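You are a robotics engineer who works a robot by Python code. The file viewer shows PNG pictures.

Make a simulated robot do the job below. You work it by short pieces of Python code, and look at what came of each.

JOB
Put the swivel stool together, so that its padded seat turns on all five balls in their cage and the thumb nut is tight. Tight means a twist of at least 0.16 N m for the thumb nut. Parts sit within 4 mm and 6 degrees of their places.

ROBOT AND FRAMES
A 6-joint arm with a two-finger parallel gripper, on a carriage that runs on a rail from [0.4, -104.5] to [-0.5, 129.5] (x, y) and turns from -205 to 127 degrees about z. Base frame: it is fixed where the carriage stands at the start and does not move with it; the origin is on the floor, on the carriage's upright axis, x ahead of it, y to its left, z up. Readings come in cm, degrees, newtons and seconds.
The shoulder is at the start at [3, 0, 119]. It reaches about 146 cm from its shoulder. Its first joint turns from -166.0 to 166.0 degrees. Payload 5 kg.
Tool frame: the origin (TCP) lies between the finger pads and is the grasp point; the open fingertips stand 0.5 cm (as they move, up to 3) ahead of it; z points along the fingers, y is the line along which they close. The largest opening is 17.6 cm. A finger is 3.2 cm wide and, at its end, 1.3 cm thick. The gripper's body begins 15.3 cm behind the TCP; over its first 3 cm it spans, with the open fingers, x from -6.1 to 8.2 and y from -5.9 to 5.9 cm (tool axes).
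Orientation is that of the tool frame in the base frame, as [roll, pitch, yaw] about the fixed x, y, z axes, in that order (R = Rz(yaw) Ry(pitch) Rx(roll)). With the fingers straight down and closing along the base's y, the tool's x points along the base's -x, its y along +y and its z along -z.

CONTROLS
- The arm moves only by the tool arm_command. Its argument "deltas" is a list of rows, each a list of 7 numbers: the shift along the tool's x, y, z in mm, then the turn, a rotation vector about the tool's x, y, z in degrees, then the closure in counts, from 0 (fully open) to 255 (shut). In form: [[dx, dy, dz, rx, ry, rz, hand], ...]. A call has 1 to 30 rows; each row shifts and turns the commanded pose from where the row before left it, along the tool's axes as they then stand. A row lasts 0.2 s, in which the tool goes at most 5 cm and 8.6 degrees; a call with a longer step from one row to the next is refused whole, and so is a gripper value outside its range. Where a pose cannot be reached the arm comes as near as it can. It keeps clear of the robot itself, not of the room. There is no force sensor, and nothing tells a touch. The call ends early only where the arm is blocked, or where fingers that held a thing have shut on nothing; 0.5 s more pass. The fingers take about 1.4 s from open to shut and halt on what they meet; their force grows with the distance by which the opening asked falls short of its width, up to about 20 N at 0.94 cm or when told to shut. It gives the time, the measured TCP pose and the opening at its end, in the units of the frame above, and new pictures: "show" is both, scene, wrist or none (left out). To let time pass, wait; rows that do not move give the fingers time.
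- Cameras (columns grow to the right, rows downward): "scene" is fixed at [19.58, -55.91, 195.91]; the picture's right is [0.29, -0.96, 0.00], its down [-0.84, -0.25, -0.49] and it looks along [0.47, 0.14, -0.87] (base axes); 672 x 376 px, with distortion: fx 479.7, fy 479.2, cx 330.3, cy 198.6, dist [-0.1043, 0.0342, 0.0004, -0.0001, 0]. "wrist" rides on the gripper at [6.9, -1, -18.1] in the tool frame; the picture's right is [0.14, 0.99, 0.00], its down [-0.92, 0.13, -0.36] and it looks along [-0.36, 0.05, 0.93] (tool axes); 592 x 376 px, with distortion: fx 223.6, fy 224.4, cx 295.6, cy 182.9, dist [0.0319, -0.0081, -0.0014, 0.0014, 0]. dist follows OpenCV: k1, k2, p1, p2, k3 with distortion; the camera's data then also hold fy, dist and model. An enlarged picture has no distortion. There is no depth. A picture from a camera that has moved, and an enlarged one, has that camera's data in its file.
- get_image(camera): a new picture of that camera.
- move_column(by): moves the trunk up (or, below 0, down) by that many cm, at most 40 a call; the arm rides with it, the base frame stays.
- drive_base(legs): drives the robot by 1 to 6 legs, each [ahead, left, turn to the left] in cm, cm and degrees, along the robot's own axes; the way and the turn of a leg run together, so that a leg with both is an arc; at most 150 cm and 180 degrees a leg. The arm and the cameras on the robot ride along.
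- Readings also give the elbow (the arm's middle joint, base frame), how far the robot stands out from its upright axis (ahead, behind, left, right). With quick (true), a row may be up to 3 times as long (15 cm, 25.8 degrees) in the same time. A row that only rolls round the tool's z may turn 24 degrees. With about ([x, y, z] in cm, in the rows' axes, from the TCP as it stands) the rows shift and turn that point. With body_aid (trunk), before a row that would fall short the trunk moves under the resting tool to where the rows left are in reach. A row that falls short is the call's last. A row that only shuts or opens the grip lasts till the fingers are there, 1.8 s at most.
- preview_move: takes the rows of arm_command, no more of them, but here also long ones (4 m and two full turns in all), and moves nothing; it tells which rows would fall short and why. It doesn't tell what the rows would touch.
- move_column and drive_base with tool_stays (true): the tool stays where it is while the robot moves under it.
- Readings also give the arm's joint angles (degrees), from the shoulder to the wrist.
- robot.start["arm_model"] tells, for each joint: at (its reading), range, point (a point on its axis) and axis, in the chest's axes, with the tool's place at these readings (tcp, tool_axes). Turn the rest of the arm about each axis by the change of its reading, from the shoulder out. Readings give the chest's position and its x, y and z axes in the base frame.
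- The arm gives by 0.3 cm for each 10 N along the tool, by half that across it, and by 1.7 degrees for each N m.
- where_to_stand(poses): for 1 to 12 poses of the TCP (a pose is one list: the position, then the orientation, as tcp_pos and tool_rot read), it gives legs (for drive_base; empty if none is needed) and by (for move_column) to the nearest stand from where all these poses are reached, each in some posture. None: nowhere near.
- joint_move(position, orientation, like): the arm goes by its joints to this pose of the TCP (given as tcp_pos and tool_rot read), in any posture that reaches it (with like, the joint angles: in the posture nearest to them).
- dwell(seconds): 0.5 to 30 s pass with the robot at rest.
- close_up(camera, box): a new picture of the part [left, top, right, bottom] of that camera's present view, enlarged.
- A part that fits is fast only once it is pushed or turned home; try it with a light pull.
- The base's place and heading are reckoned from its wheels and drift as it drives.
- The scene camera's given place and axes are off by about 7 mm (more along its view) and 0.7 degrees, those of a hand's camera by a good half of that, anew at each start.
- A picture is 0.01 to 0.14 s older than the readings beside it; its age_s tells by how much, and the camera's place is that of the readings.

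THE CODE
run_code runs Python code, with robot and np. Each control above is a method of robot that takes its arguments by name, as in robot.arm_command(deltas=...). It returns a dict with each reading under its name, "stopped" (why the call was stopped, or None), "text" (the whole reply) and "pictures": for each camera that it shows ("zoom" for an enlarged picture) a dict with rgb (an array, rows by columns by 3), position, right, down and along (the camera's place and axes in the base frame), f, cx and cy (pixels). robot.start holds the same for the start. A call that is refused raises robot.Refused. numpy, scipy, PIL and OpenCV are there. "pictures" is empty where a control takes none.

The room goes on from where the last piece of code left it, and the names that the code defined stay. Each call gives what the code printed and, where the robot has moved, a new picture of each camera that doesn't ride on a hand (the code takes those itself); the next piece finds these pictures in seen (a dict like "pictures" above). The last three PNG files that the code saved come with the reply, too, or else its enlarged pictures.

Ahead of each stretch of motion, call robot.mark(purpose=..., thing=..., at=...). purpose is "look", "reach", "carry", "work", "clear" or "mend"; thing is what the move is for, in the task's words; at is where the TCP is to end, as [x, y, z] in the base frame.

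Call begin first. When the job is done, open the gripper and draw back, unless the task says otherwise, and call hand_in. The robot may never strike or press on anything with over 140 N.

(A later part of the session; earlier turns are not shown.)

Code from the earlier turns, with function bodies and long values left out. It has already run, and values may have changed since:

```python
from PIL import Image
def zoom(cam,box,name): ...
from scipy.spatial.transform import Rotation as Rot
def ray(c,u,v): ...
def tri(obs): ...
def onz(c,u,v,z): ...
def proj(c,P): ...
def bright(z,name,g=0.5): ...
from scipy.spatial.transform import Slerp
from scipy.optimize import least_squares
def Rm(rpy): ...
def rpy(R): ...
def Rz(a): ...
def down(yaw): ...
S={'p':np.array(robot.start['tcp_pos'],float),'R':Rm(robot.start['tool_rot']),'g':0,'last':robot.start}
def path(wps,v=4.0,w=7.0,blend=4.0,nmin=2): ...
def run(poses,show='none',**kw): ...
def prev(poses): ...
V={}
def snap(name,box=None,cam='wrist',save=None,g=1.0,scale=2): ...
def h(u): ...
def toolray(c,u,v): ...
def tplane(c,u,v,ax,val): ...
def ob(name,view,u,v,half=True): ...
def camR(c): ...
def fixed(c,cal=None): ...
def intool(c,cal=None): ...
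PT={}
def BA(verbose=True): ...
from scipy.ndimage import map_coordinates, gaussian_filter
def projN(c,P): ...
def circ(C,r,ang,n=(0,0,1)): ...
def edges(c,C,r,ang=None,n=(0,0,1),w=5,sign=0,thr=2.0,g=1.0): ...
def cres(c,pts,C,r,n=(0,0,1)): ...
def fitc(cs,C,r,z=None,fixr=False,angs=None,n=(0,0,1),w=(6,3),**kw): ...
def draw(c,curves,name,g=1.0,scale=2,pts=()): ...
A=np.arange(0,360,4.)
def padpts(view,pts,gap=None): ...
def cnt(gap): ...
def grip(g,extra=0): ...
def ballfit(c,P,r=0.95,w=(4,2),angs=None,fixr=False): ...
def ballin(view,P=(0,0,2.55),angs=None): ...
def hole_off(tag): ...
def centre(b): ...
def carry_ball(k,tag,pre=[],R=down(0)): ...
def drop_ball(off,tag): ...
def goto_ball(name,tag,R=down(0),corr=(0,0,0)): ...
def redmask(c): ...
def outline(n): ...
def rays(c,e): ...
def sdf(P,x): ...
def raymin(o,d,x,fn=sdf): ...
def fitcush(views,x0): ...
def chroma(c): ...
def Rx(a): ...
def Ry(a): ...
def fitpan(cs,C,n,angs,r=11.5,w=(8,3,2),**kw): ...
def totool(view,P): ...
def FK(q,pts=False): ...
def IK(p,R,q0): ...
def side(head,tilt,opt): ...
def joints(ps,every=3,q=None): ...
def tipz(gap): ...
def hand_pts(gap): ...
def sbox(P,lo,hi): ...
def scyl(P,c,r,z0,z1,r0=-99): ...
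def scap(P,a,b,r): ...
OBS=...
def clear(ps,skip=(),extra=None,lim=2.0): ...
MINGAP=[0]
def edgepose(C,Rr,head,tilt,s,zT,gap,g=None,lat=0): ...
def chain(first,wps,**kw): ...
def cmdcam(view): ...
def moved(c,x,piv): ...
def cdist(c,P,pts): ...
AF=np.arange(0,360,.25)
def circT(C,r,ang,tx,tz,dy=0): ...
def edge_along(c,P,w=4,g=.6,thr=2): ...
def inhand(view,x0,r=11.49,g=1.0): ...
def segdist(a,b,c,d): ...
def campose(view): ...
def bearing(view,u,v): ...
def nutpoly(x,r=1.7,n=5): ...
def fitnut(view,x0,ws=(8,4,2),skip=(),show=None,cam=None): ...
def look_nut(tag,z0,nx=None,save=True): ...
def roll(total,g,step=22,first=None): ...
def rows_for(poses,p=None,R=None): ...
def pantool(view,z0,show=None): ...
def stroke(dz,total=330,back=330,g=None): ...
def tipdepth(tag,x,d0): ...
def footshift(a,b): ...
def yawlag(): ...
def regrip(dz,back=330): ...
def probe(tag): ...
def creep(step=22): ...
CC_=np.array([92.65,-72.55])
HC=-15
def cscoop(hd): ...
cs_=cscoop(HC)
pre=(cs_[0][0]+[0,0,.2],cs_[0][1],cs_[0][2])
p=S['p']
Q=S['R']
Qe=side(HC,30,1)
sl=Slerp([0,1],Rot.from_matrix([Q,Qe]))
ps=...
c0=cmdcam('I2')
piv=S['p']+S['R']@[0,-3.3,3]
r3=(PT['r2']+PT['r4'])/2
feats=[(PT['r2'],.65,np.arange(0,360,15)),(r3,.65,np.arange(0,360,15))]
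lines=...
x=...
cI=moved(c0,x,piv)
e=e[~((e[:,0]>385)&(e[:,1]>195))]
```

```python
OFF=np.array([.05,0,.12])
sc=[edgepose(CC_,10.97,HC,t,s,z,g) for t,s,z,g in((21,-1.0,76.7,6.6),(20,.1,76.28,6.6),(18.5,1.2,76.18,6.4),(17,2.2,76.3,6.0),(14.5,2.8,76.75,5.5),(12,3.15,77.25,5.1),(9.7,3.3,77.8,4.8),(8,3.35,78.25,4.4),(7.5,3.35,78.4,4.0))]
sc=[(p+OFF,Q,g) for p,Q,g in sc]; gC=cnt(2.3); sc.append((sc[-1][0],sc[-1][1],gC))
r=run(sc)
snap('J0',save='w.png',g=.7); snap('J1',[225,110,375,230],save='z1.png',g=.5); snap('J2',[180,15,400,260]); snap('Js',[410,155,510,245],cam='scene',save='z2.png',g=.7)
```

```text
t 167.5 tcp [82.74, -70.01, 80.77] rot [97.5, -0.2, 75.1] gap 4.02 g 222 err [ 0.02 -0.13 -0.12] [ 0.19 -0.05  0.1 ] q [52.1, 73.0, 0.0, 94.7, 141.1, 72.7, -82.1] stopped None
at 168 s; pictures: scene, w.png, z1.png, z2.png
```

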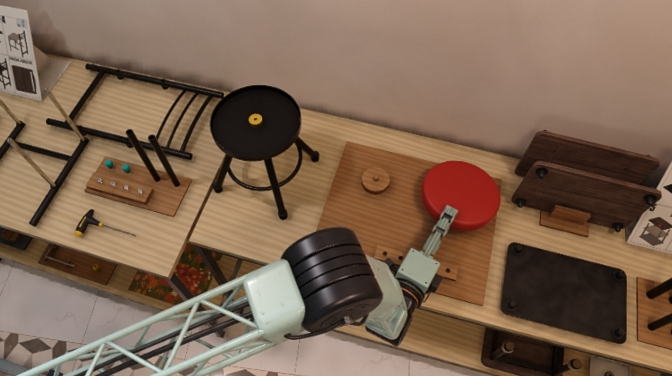

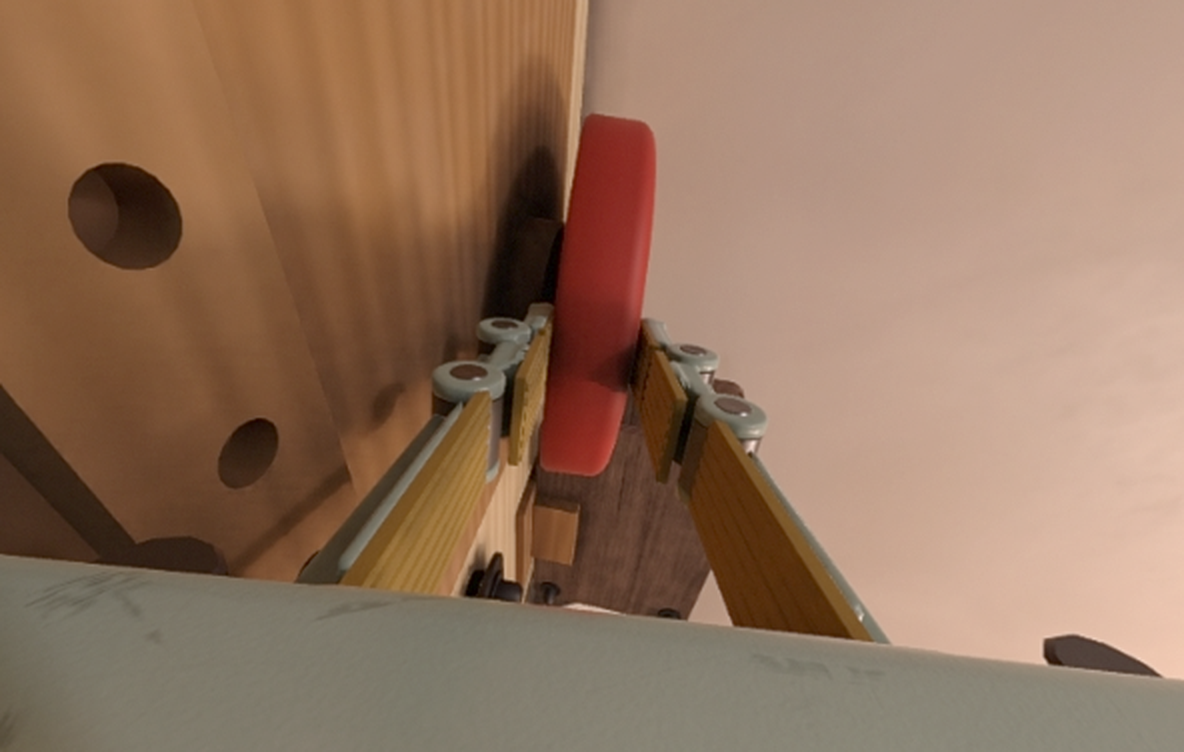

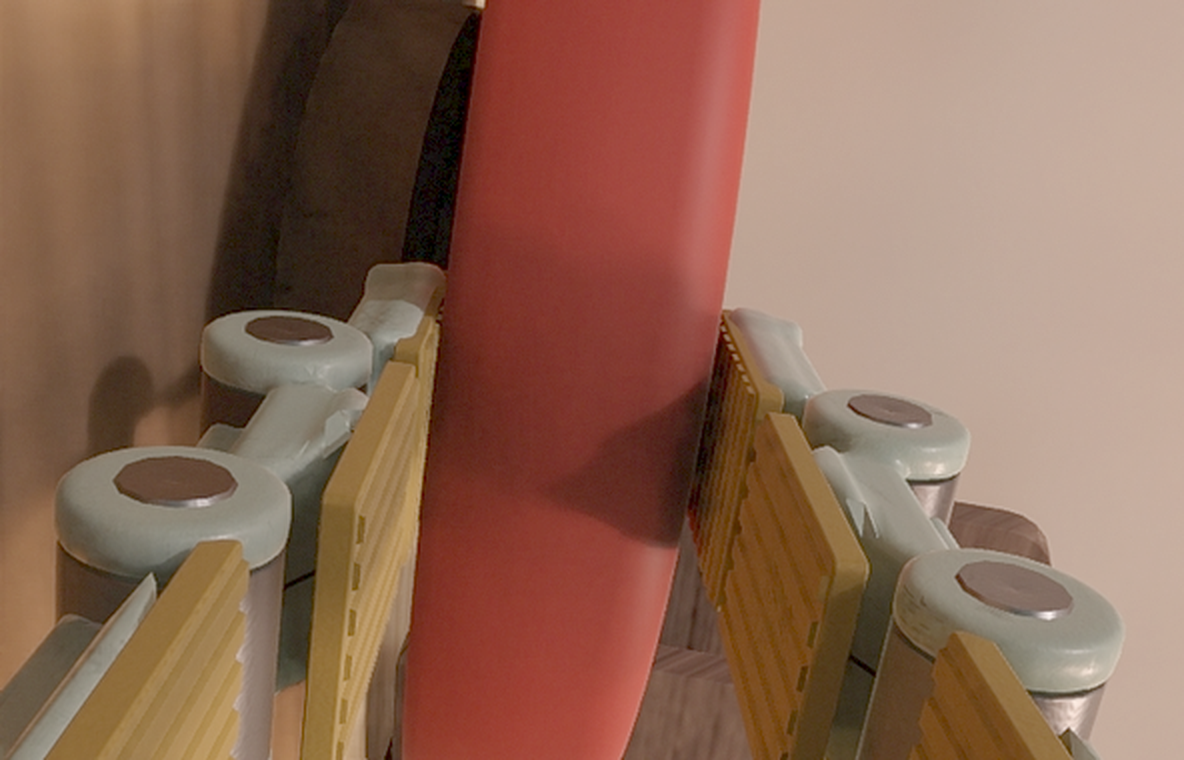

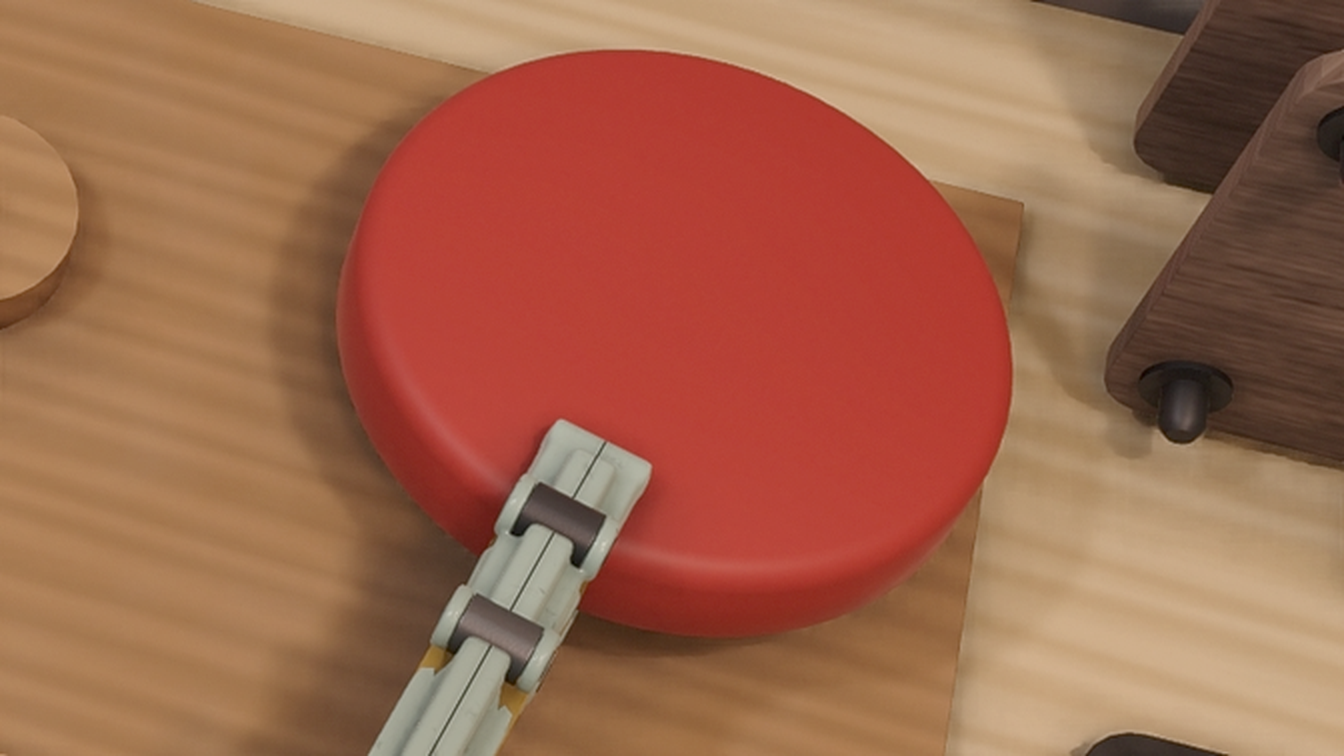

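```python
MINGAP[0]=4.0
def sdfT(P,y):
    Q=Rot.from_rotvec([y[3],0,y[4]],degrees=True).as_matrix(); L=(P-y[:3])@Q
    return sdf(L[...,[0,2,1]],[0,0,10.97,0,y[5],y[6],y[7]])
def cush_inhand(view,y0,free=8):
    c=intool(view); e=outline(view); D_=rays(c,e); y=np.array(y0,float)
    def f(z): y[:free]=z; return raymin(c['position'],D_,y,sdfT)
    for fs in(.2,.04):
        s=least_squares(f,y[:free].copy(),loss='soft_l1',f_scale=fs,diff_step=None,x_scale=1,jac='3-point'); y[:free]=s.x
    print('cushion',y,np.median(abs(s.fun)).round(3)); return y.copy()
YC=cush_inhand('J2',[0,-1.9,10.9,0,0,3.8,.4,.8])
robot.mark(purpose='carry',thing='seat pad',at=[77.5,-20.5,103.5])
p=S['p']; Q=S['R']
r=run([(p+[dx,dy,dz],side(HC,t,1),gC) for dx,dy,dz,t in((0,0,.3,7.5),(0,0,1.0,7.2),(0,0,2.1,6.5),(-.2,.1,3.5,5.7),(-.5,.4,5,5),(-.8,.8,6,5))])
snap('K0',save='w.png',g=.7); snap('K2',[180,15,400,260],save='z1.png',g=.6)
YC=cush_inhand('K2',YC)
```

```text
cushion [ -0.02  -2.3   10.97   1.16   0.48   3.73   0.95 -11.86] 0.017
t 169.2 tcp [81.91, -69.06, 86.71] rot [95.3, -0.3, 75.1] gap 4.02 g 222 err [-0.01  0.02 -0.18] [0.37 0.21 0.1 ] q [52.3, 68.8, 0.0, 98.9, 141.2, 75.0, -81.9] stopped None
cushion [ -0.03  -2.21  10.98   0.74   0.33   3.73   0.9  -11.86] 0.012
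at 169 s; pictures: scene, w.png, z1.png
```

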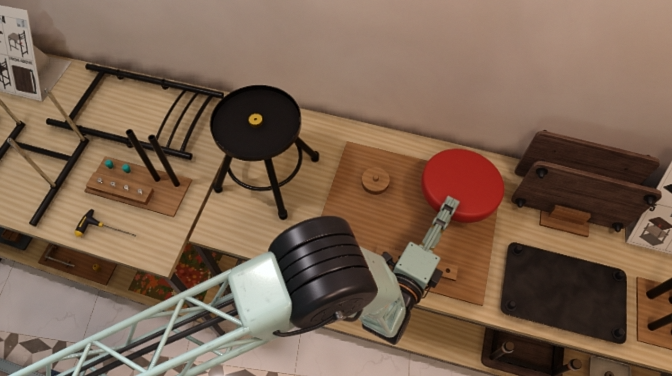

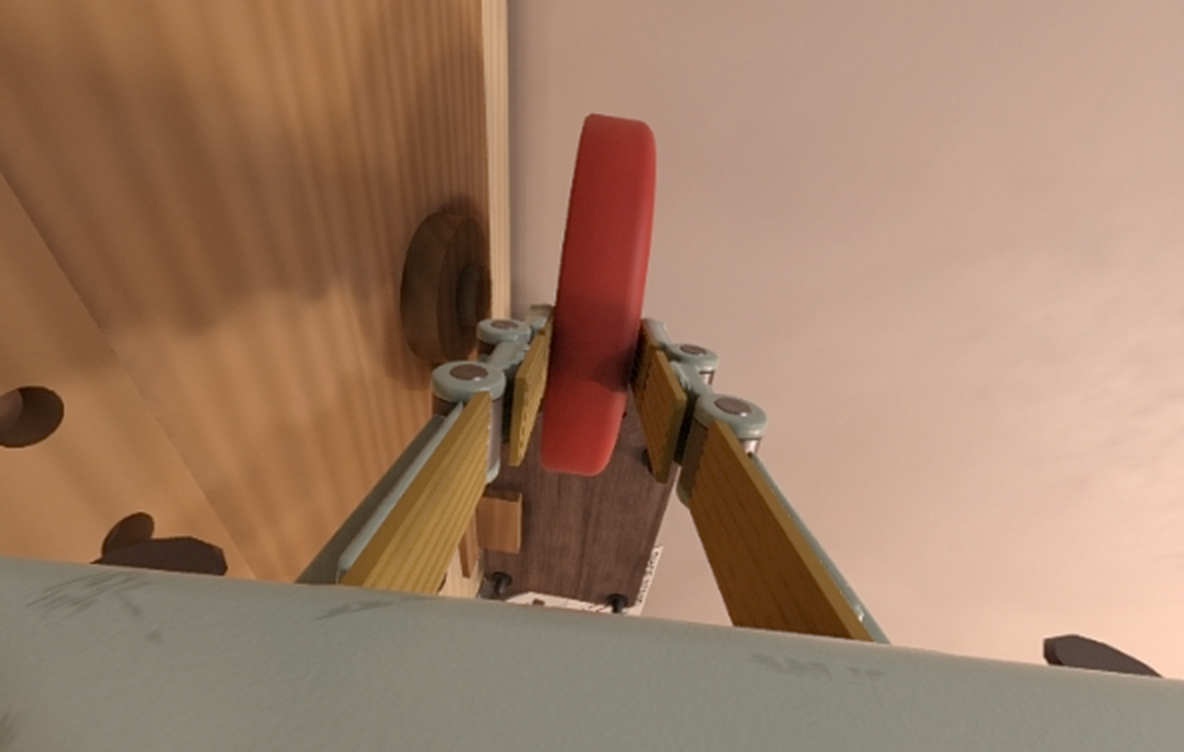

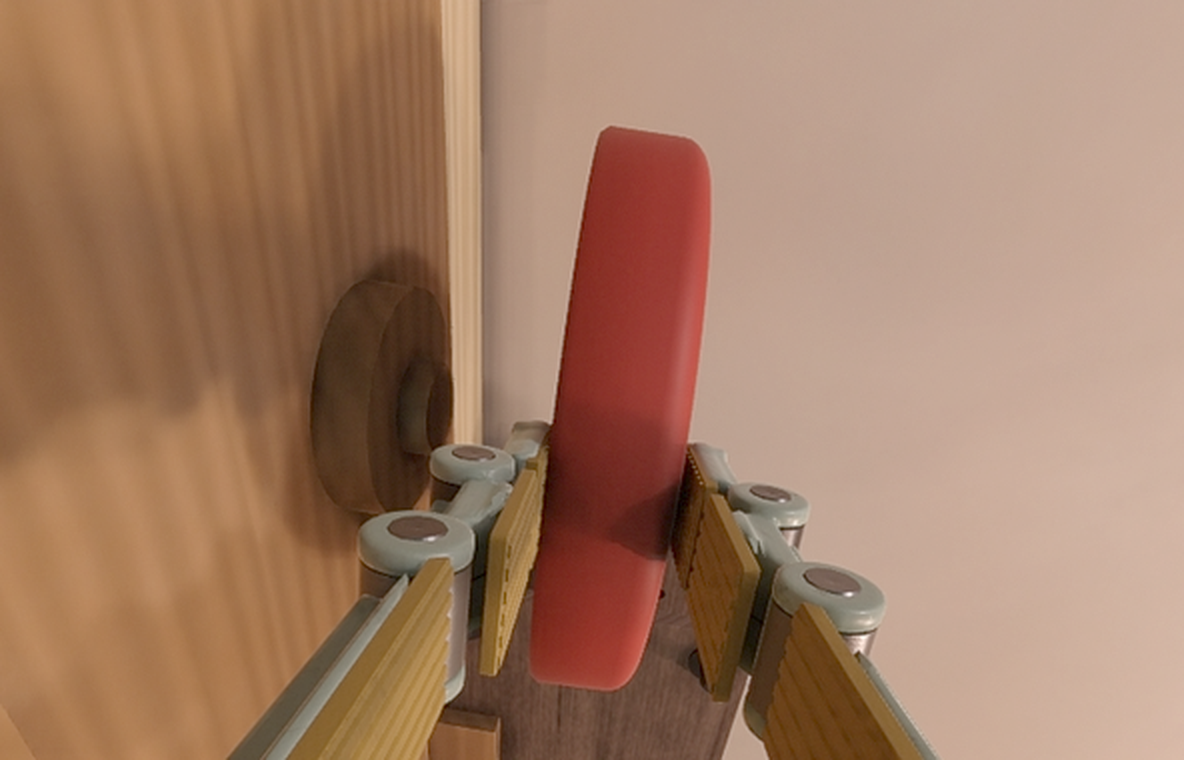

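```python
CB_=np.array([0,-2.01,10.98]); HS=20
ex=np.vstack([circT(CB_,11,A,0,0,dy) for dy in(0,4)])
Q=side(HS,8,1); t=np.array([87.4,-16.85,102.6])-Q@CB_
ps=path([([79.5,-53,105.5],side(-2,6,1),gC),(t+[0,0,2.2],Q,gC),(t,Q,gC)],v=2.8,blend=6)
print(len(ps)); clear(ps,skip=('cushion',),extra=ex,lim=4); joints(ps,5); pv=prev(ps)
r=run(ps)
snap('L0',save='w.png',g=.7); snap('L2',[180,15,400,260],save='z1.png',g=.6); snap('Ls',[205,60,315,165],cam='scene',save='z2.png',g=.6)
```

```text
24
{'pan': (1.07, 23, 'held')}
0 [ 81.83 -68.49  87.57] [ 52.  68.   0. 100. 141.  76. -82.] 0.0
5 [ 80.59 -60.26  97.1 ] [ 51.  59.   0. 110. 135.  76. -82.] 0.0
10 [ 79.37 -50.43 105.34] [ 49.  50.   0. 119. 130.  76. -81.] 0.0
15 [ 78.5  -37.15 106.87] [ 45.  46.   0. 127. 126.  79. -85.] 0.0
20 [ 77.65 -23.67 108.04] [ 38.  44.   0. 134. 124.  81. -88.] 0.0
23 [ 77.45 -20.47 106.12] [ 36.  46.   0. 135. 124.  82. -90.] 0.0
max step 2.3284973648717227
every row is in reach
t 174.4 tcp [77.15, -20.62, 106.27] rot [98.0, 0.4, 110.2] gap 4.02 g 222 err [-0.3  -0.15  0.15] [-0.38 -0.14  0.2 ] q [36.4, 45.5, 0.0, 134.8, 123.5, 82.2, -90.4] stopped None
at 174 s; pictures: scene, w.png, z1.png, z2.png
```

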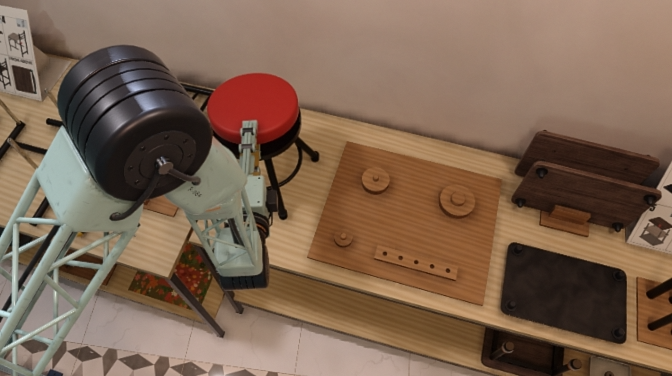

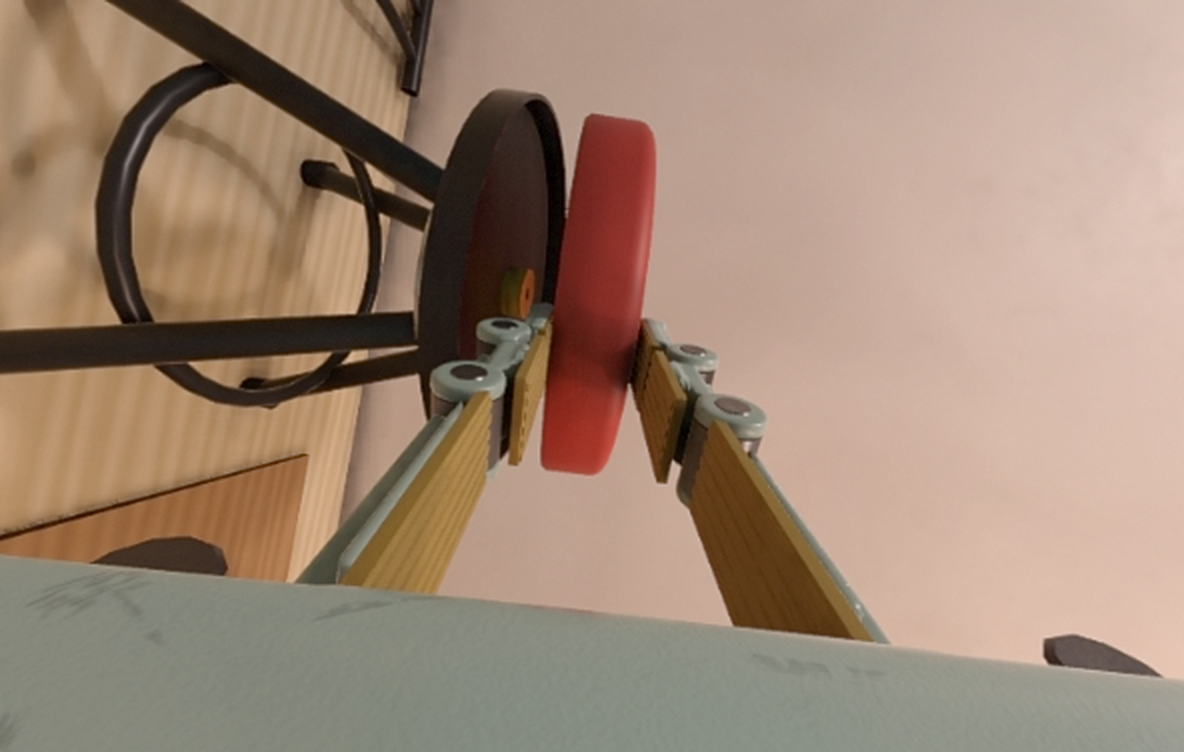

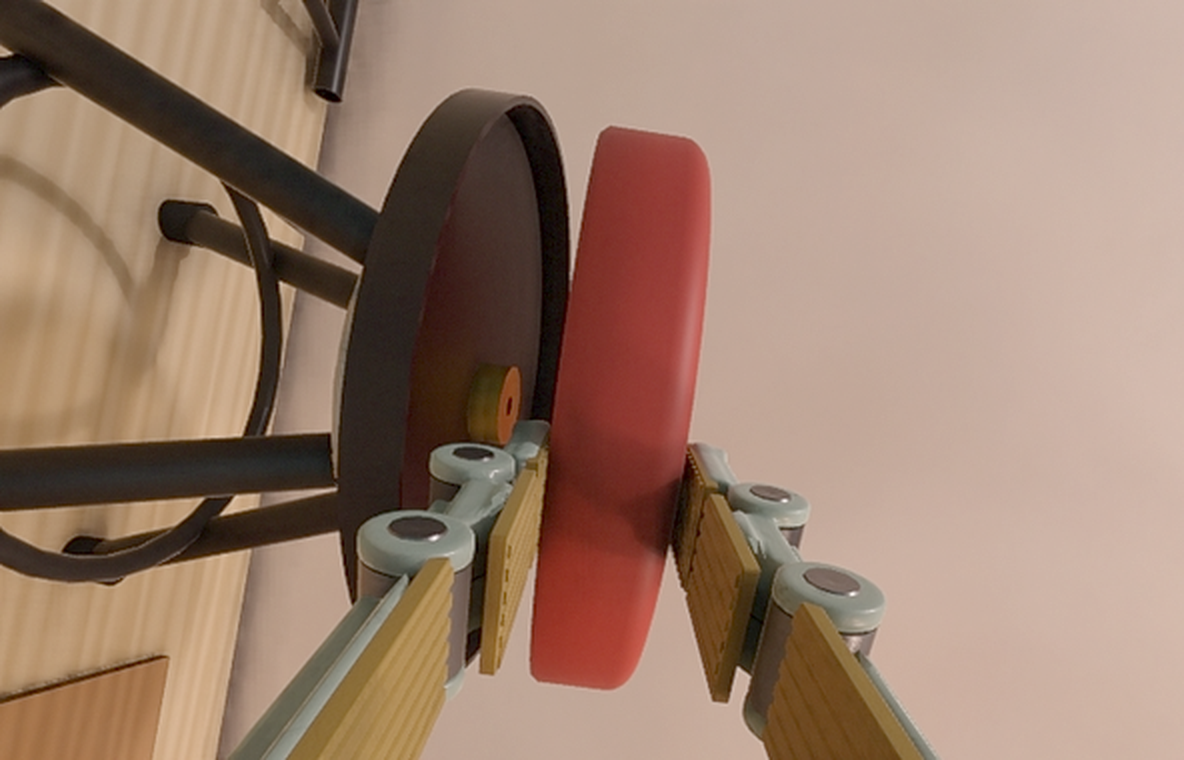

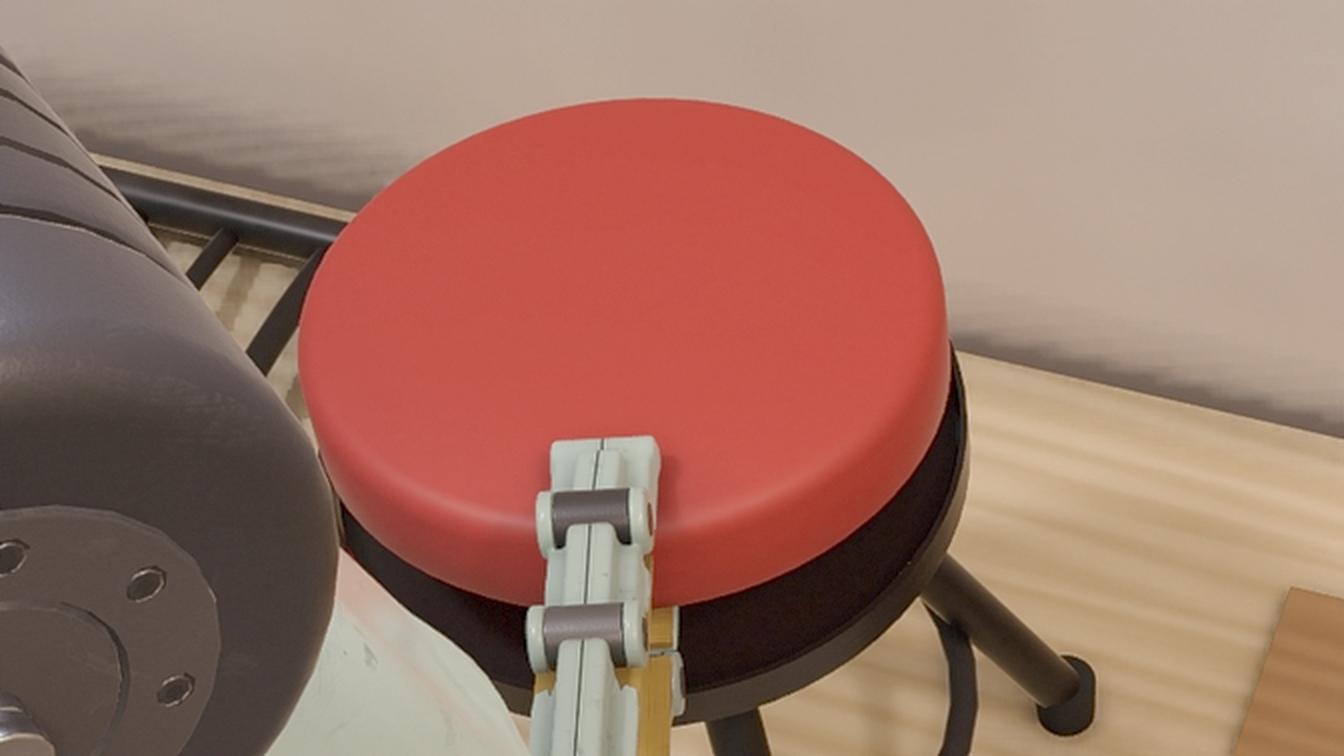

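```python
def fitpan_side(view,x0,show='z1.png',top=np.arange(30,125,3),bot=np.r_[np.arange(120,165,2),np.arange(212,228,2)],nut=True):
    c=cmdcam(view); x=np.array(x0,float)
    def fe(x):
        n=np.array([np.radians(x[3]),np.radians(x[4]),1]); n/=np.linalg.norm(n)
        return [(x[:3],11.49,top,n),(x[:3]-1.79*n,11.49,bot,n)]+([(x[:3],1.67,np.arange(0,360,15),n)] if nut else [])
    for ww in(7,4,2):
        E=[edge_along(c,circ(C,r_,a,n),ww,.8,2) for C,r_,a,n in fe(x)]
        s=least_squares(lambda x:np.concatenate([cdist(c,circ(C,r_,AF,n),e) for (C,r_,a,n),e in zip(fe(x),E)]+[x[3:]*.5]),x,loss='cauchy',f_scale=.5); x=s.x
    print('pan',x,np.median(abs(s.fun)).round(2),[len(e) for e in E]); draw(c,[circ(C,r_,A,n) for C,r_,a,n in fe(x)],show,.6); return x
o,d=ray(cmdcam('L2'),h(509),h(406)); q=o+d*np.linalg.norm(np.array([87.45,-16.85,100.1])-o); print(q)
XP=fitpan_side('L2',[*q,0,0])
def redmask(c):
    im=gaussian_filter(c['rgb'].astype(float),(.7,.7,0))+1
    return (im[...,0]/im[...,1]>2.1)&(im[...,0]>55)
def sdfT(P,y):
    Q=Rot.from_rotvec([y[3],0,y[4]],degrees=True).as_matrix(); L=(P-y[:3])@Q
    return sdf(L[...,[0,2,1]],[0,0,y[8],0,y[5],y[6],y[7]])
c=intool('L2'); e=outline('L2'); D1=rays(c,e); O1=np.tile(c['position'],(len(e),1))
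# scene rays into the tool frame, by way of the pan's pose
nP=np.array([np.radians(XP[3]),np.radians(XP[4]),1]); Qp=Rot.align_vectors([nP/np.linalg.norm(nP)],[[0,0,1]])[0].as_matrix()
Ps=fitc([fixed('Is')],[87.2,-17,99.8],11.49,fixr=True,z=99.75,angs=[np.arange(-75,110,2)],sign=1,w=(6,2)); print('pan in scene',Ps,onz(fixed('Is'),h(680),h(395),99.75))
c2=fixed('Ls'); e2=outline('Ls'); e2=e2[~((e2[:,0]>255)&(e2[:,0]<345)&(e2[:,1]>205))]
D2=rays(c2,e2)@Qp.T@S['R']; O2=np.tile(S['R'].T@(Qp@(c2['position']-Ps[0][:3])+XP[:3]-S['p']),(len(e2),1))
y=np.array([0,-2.0,10.98,0,0,4.0,.4,1.0,10.97])
for fs in(.2,.04):
    s=least_squares(lambda y:raymin(np.vstack([O1,O2]),np.vstack([D1,D2]),y,sdfT),y,loss='soft_l1',f_scale=fs,bounds=([-2,-3,9,-5,-5,3,0,0,10],[2,-1,13,5,5,5,1.5,1.5,12])); y=s.x
print(y,np.median(abs(s.fun))); YC=y
```

```text
[ 87.43 -16.82 100.05]
pan [ 87.55 -16.79 100.01   0.68  -0.13] 0.12 [32, 29, 22]
pan in scene (array([ 87.23, -16.97,  99.75,  11.49]), 0.1, 92) [ 87.21 -17.03  99.75]
[-0.06 -1.94 11.16 -0.53 -0.06  3.8   0.32  0.85 11.  ] 0.017043845235837574
at 174 s; pictures: z1.png
```

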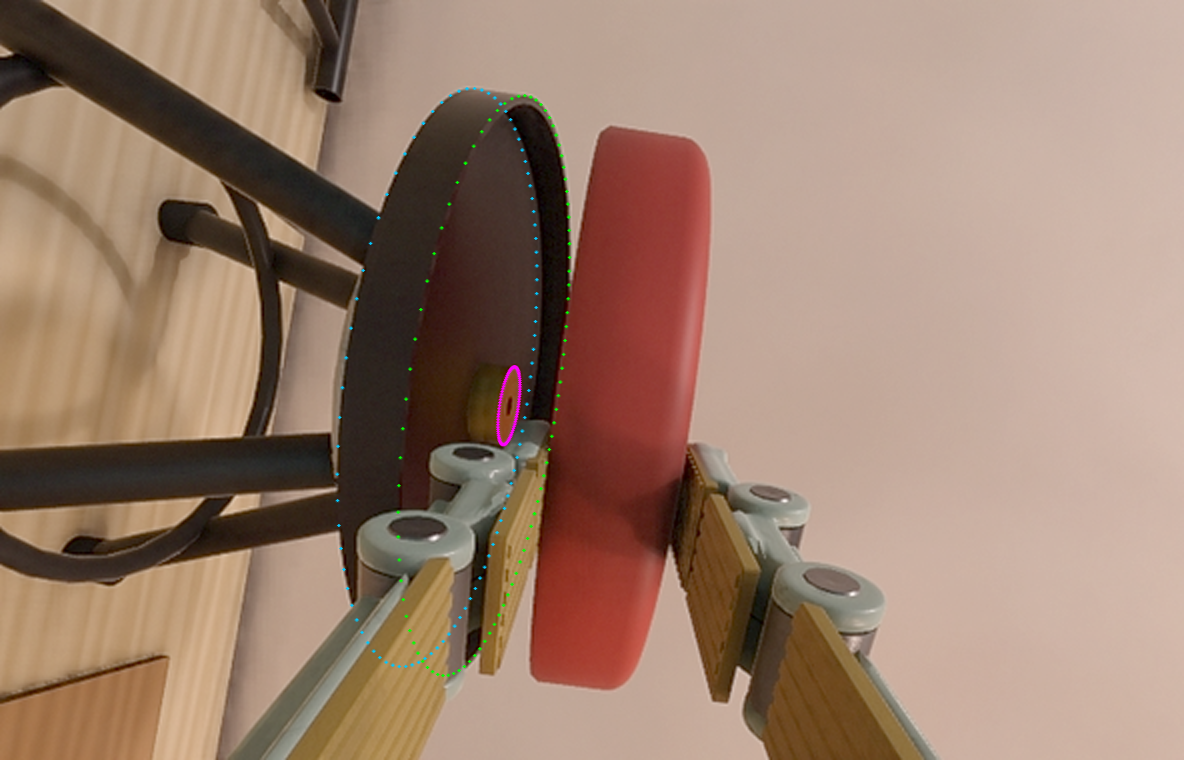

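```python
FP=Qp@Rz(HS); OP=XP[:3].copy()
def inpan(P): return (np.atleast_2d(P)-OP)@FP
def toolR(th): return FP@side(0,th,1)
phi=8.2; Qc=toolR(phi+.4)
cen=OP+FP@[-.02,0,.06]
tF=cen-Qc@YC[:3]
OBS['pan']=lambda P:np.minimum(scyl(inpan(P),[0,0],11.5,-1.8,-1.5),scyl(inpan(P),[0,0],11.5,-1.8,0,11.15))
OBS.pop('cushion',None)
sl=Slerp([0,1],Rot.from_matrix([S['R'],Qc])); c0_=S['p']+S['R']@YC[:3]; ps=[]
for u,v in((.6,.12),(1,.3),(1,.5),(1,.7),(1,.86),(1,.96),(1,1)):
    Q=sl(u).as_matrix(); cc=c0_+(cen-c0_)*[u,u,v]+FP@[-.1*(1-v**3)*u,0,0]; ps.append((cc-Q@YC[:3],Q,gC))
clear(ps); print(inpan(c0_),tF)
robot.mark(purpose='carry',thing='seat pad',at=list(map(float,tF)))
r=run(ps)
snap('M2',[180,15,400,260]); snap('M1',[225,110,375,230],save='z3.png',g=.5); snap('Ms',[205,60,315,165],cam='scene',save='z2.png',g=.6)
XP2=fitpan_side('M2',XP,top=np.arange(100,190,3),nut=False)
```

```text
{'pan': (0.32, 6, 'k1-1')}
[[-0.   -0.05  2.64]] [ 77.46 -20.42 103.77]
t 175.9 tcp [77.18, -20.45, 104.2] rot [98.5, -0.3, 110.2] gap 4.02 g 222 err [-0.28 -0.03  0.43] [ 0.19 -0.67  0.2 ] q [36.4, 47.4, 0.0, 134.5, 123.6, 82.5, -91.2] stopped None
pan [ 87.53 -16.8   99.81  -1.27   0.08] 0.1 [25, 26]
at 176 s; pictures: scene, z3.png, z2.png, z1.png
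```

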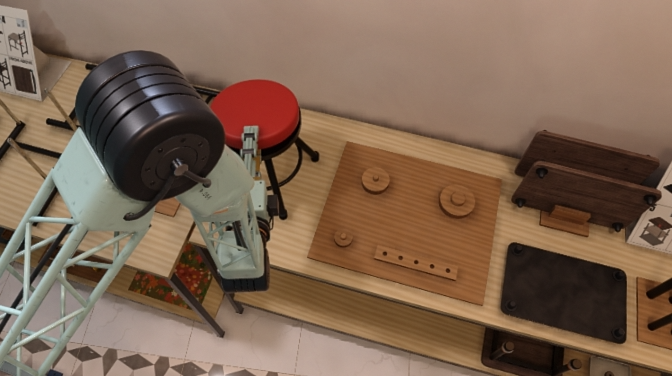

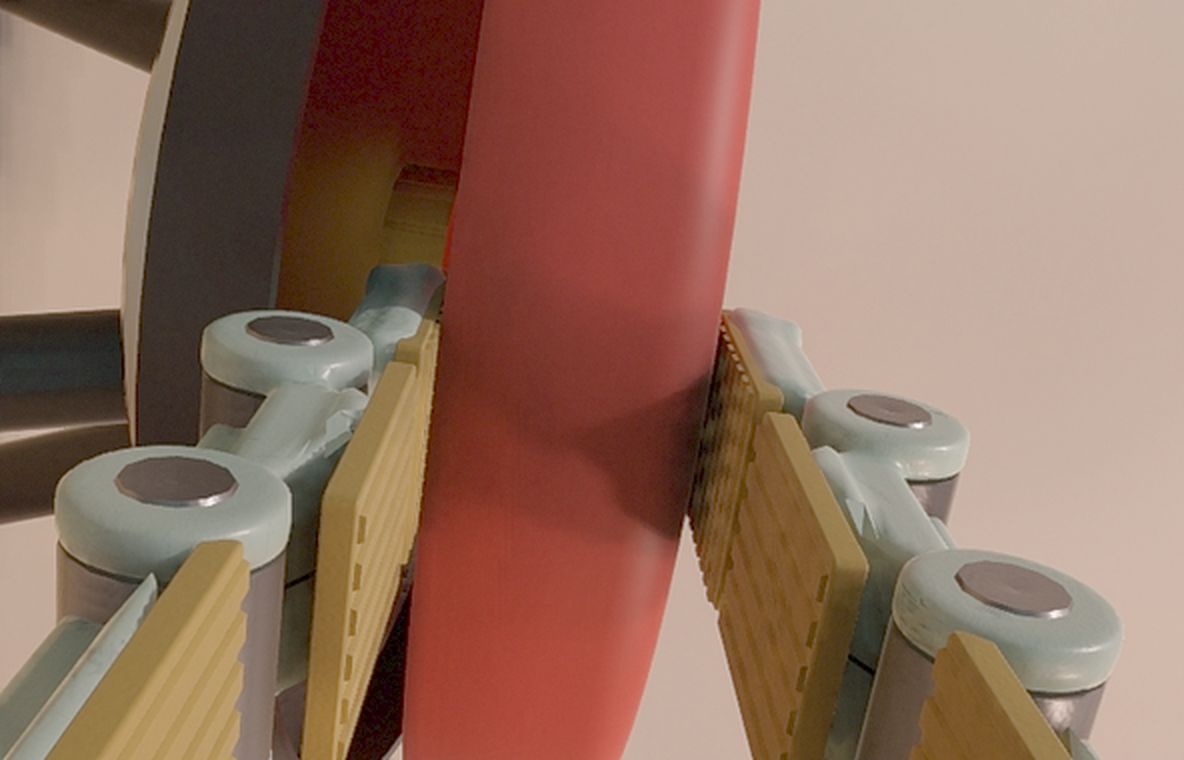

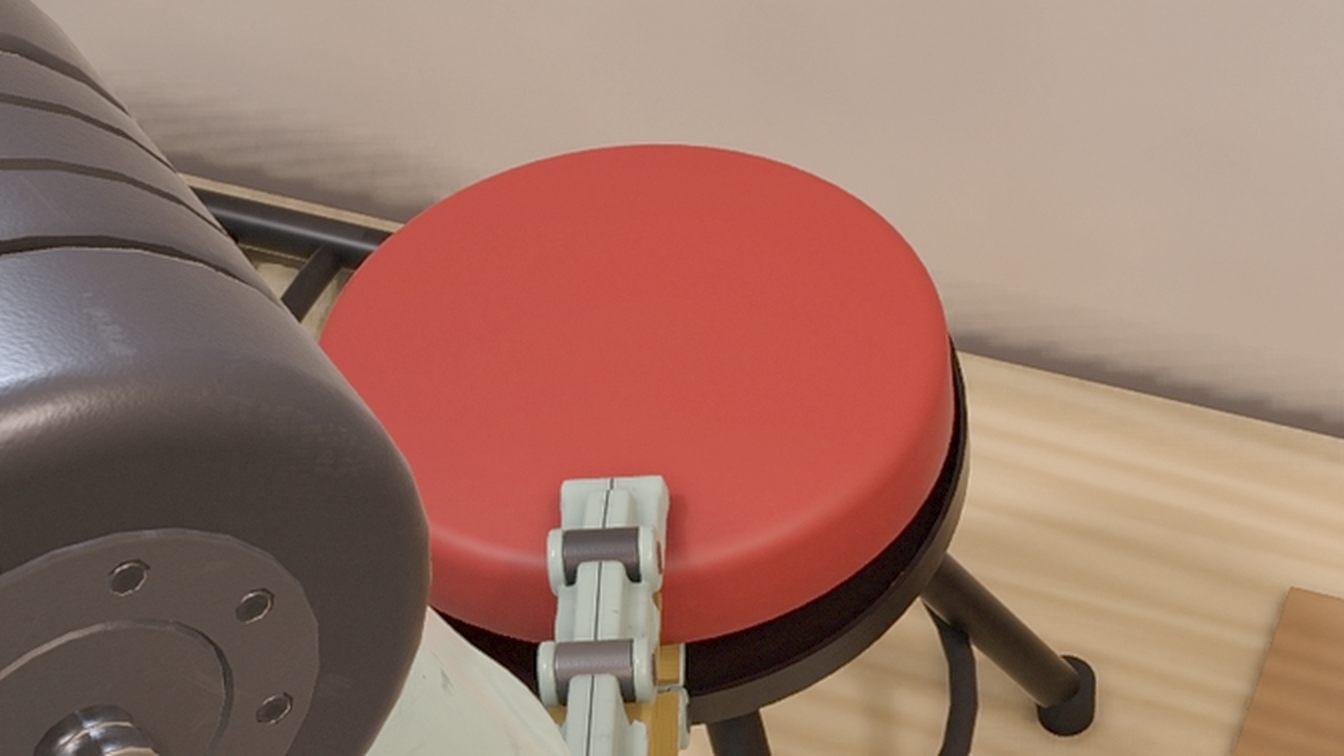

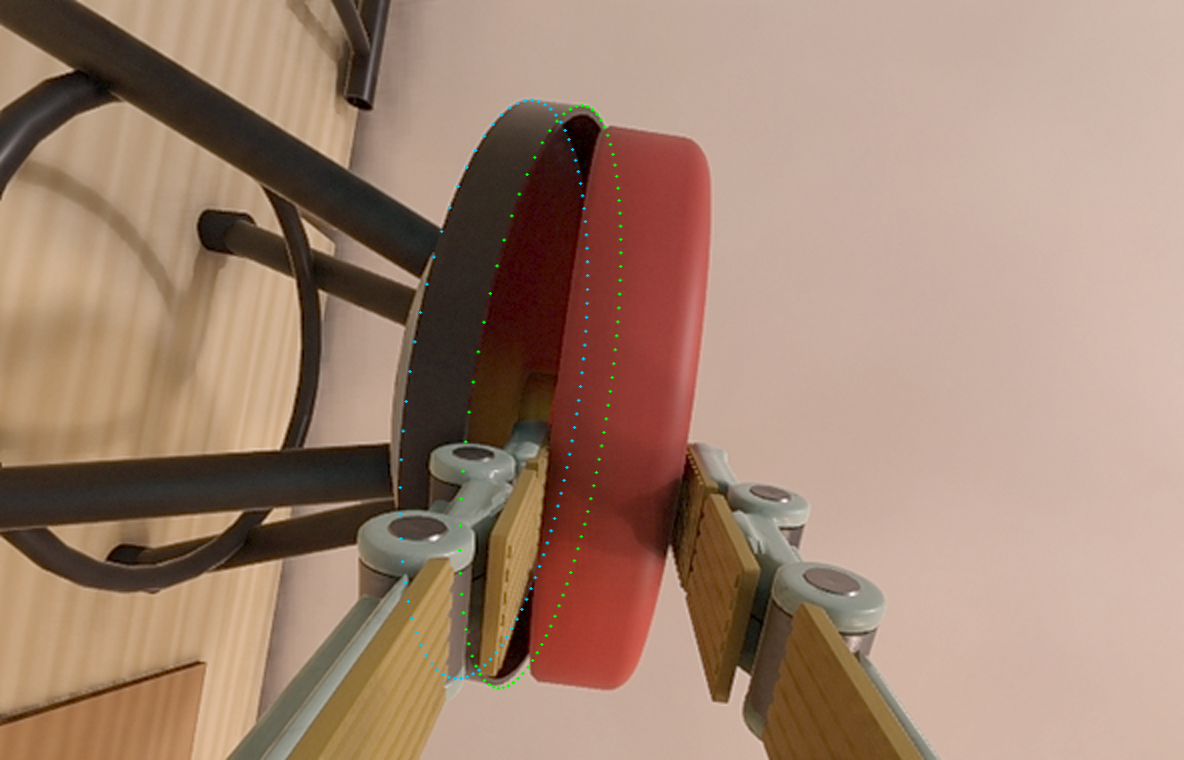

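```python
XP2=fitpan_side('M2',[87.55,-16.8,99.75,0,0],top=np.r_[np.arange(88,190,2),np.arange(258,295,2)],bot=np.r_[np.arange(120,165,2),np.arange(264,272,2)],nut=False)
c=intool('M2'); e=outline('M2'); e=e[(e[:,0]>305)|(e[:,1]>335)|(e[:,1]<68)]; D1=rays(c,e); y=YC.copy()
def f(z): y[:5]=z; return np.r_[raymin(c['position'],D1,y,sdfT),(z-YC[:5])*[.1,.1,.1,.02,.02]]
s=least_squares(f,YC[:5],loss='soft_l1',f_scale=.03); print('M',s.x)
e=outline('L2'); e=e[(e[:,0]>305)|(e[:,1]>335)|(e[:,1]<68)]; D1=rays(c,e); s=least_squares(f,YC[:5],loss='soft_l1',f_scale=.03); print('L',s.x)
print(campose('L2')[0]-V['L2']['cp'],campose('M2')[0]-V['M2']['cp'])
d=np.abs(V['Ms']['rgb'].astype(int)-V['Ls']['rgb']).clip(0,60)*4; Image.fromarray(d.astype(np.uint8)).resize((1344,756)).save('z2.png')
snap('M3',[232,125,282,172],cam='scene',save='z3.png',g=.5)
```

```text
pan [ 87.55 -16.79  99.64  -0.56  -0.53] 0.15 [57, 25]
M [-0.05 -2.03 11.12  0.13  0.12]
L [-0.05 -1.99 11.13 -0.16  0.1 ]
[-0.19 -0.25  0.24] [-0.15 -0.32  0.48]
at 176 s; pictures: z1.png, z2.png, z3.png
```

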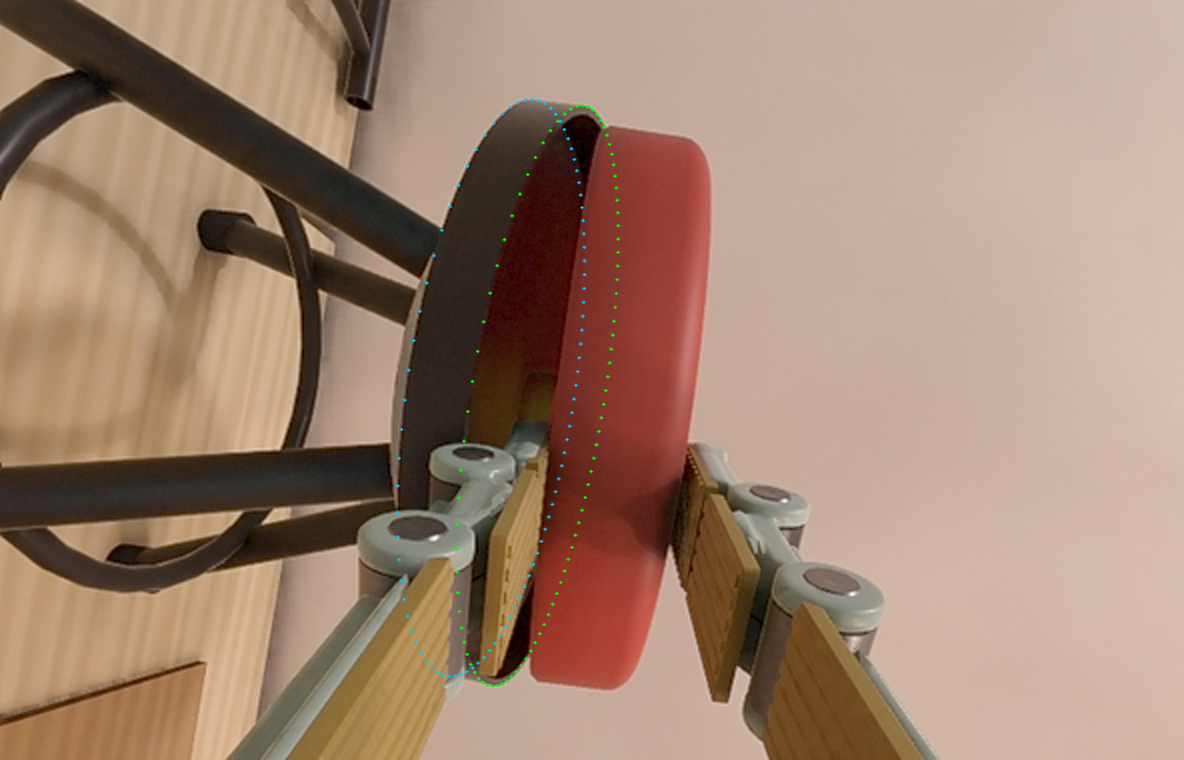

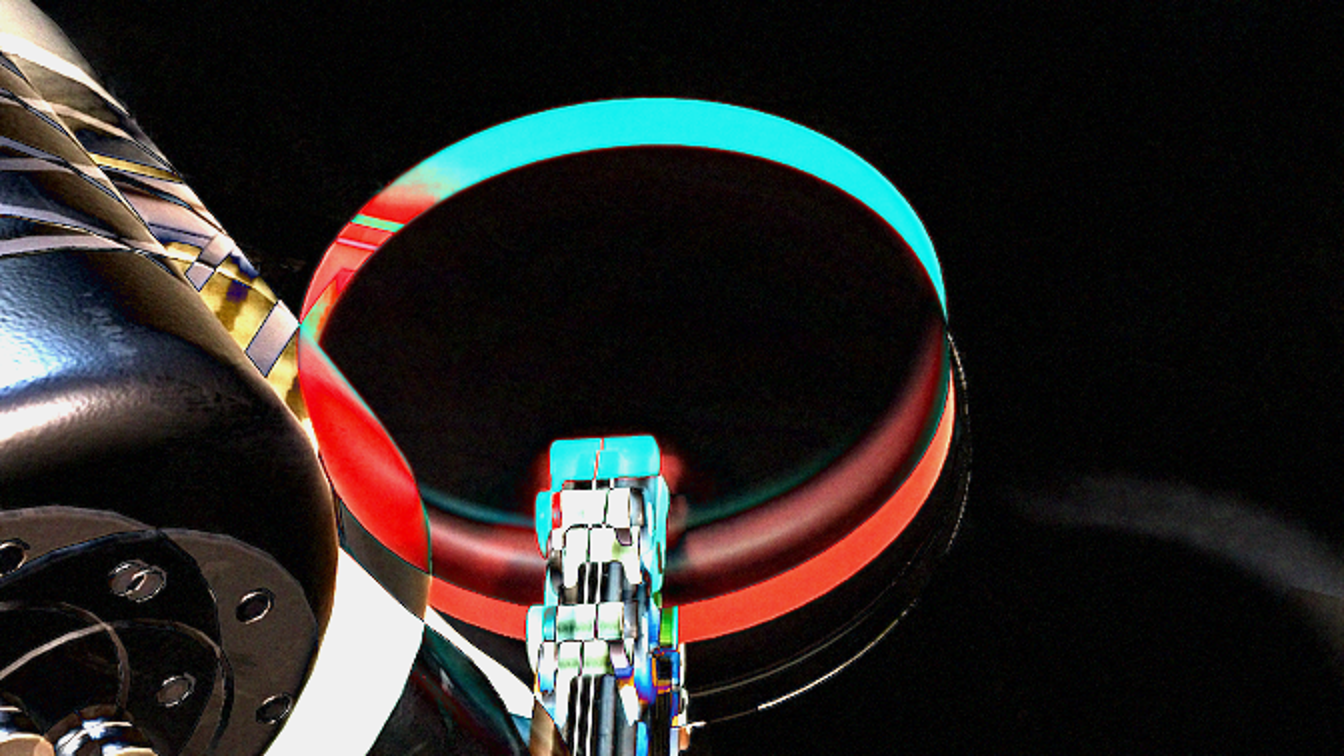

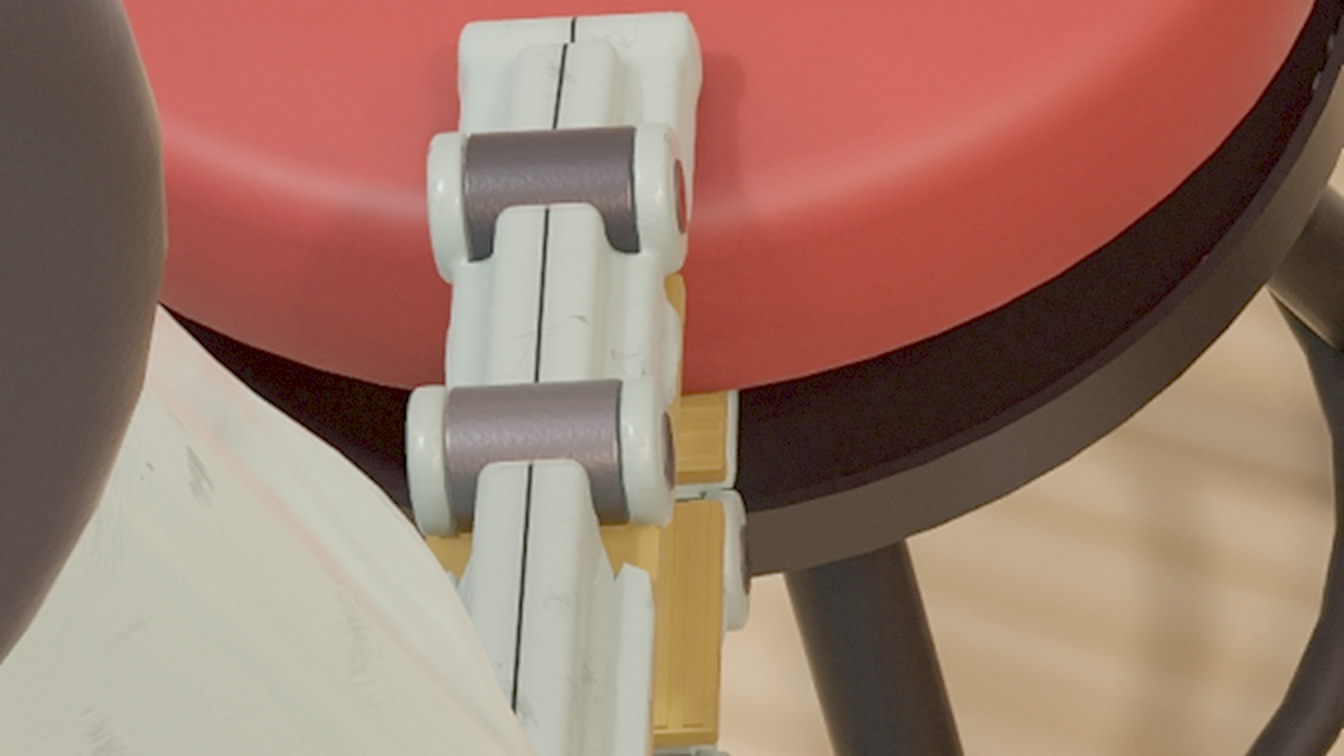

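```python
Ff=np.array([10.6,-1.18])
def relpose(th,e,gap,g=None,marg=.12):
    t_=np.radians(th); a=np.array([np.cos(t_),-np.sin(t_)]); n=np.array([np.sin(t_),np.cos(t_)])
    for ph in np.arange(5,14,.02):
        N=Ff+21.36*np.array([-np.cos(np.radians(ph)),np.sin(np.radians(ph))]); Tp=N-.32*n+e*a; ok=True
        for cu in(-11.15,-11.5):
            q=np.array([cu,0])-Tp; l=-q@a; dep=-q@n
            if l>-.1 and dep<1.4+.24*max(l,0)+marg: ok=False
        if ok: break
    Q=toolR(th); P=OP+FP@[Tp[0],0,Tp[1]]-Q@[YC[0],-gap/2,tipz(gap)]
    print(th,e,round(ph,2),N)
    return (P,Q,cnt(gap) if g is None else g)
seat=[relpose(9.9,2.54,4.02,gC)]
mid=Slerp([0,1],Rot.from_matrix([S['R'],seat[0][1]]))(.5).as_matrix()
seat=[((S['p']+seat[0][0])/2+[0,0,.05],mid,gC)]+seat
rel=[relpose(*a) for a in((10.5,2.54,4.4),(11.5,2.54,5.0),(14,2.54,5.6),(18,2.52,6.2),(24,2.5,6.6),(30,2.45,6.6),(36,2.4,6.6),(40,2.3,6.6),(40,1.8,6.6),(40,1.3,6.6),(40,.8,6.6))]
print(S['p'],[p for p,_,_ in seat]); MINGAP[0]=4.0
clear(seat+rel); q=joints(seat+rel,3); pv=prev(seat+rel)
```

```text
9.9 2.54 9.8 [-10.45   2.46]
10.5 2.54 9.76 [-10.45   2.44]
11.5 2.54 9.72 [-10.45   2.43]
14 2.54 9.6 [-10.46   2.38]
18 2.52 9.48 [-10.47   2.34]
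24 2.5 9.36 [-10.48   2.29]
30 2.45 9.28 [-10.48   2.26]
36 2.4 9.3 [-10.48   2.27]
40 2.3 9.3 [-10.48   2.27]
40 1.8 8.96 [-10.5    2.15]
40 1.3 8.64 [-10.52   2.03]
40 0.8 8.3 [-10.54   1.9 ]
[ 77.46 -20.42 103.77] [array([ 77.54, -20.4 , 104.09]), array([ 77.61, -20.37, 104.32])]
{'pan': (0.12, 12, 'tip-1')}
0 [ 77.54 -20.4  104.09] [ 36.  47.   0. 134. 124.  81. -91.] 0.0
3 [ 77.77 -20.32 104.77] [ 35.  45.   0. 134. 124.  77. -89.] 0.0
6 [ 78.54 -20.04 105.29] [ 33.  37.   0. 132. 122.  59. -80.] 0.0
9 [ 79.11 -19.83 105.05] [ 29.  32.   0. 126. 111.  38. -62.] 0.0
12 [ 77.98 -20.25 105.66] [ 30.  31.   0. 127. 110.  38. -62.] 0.0
max step 8.5677350591384
every row is in reach
at 176 s; pictures: scene
```

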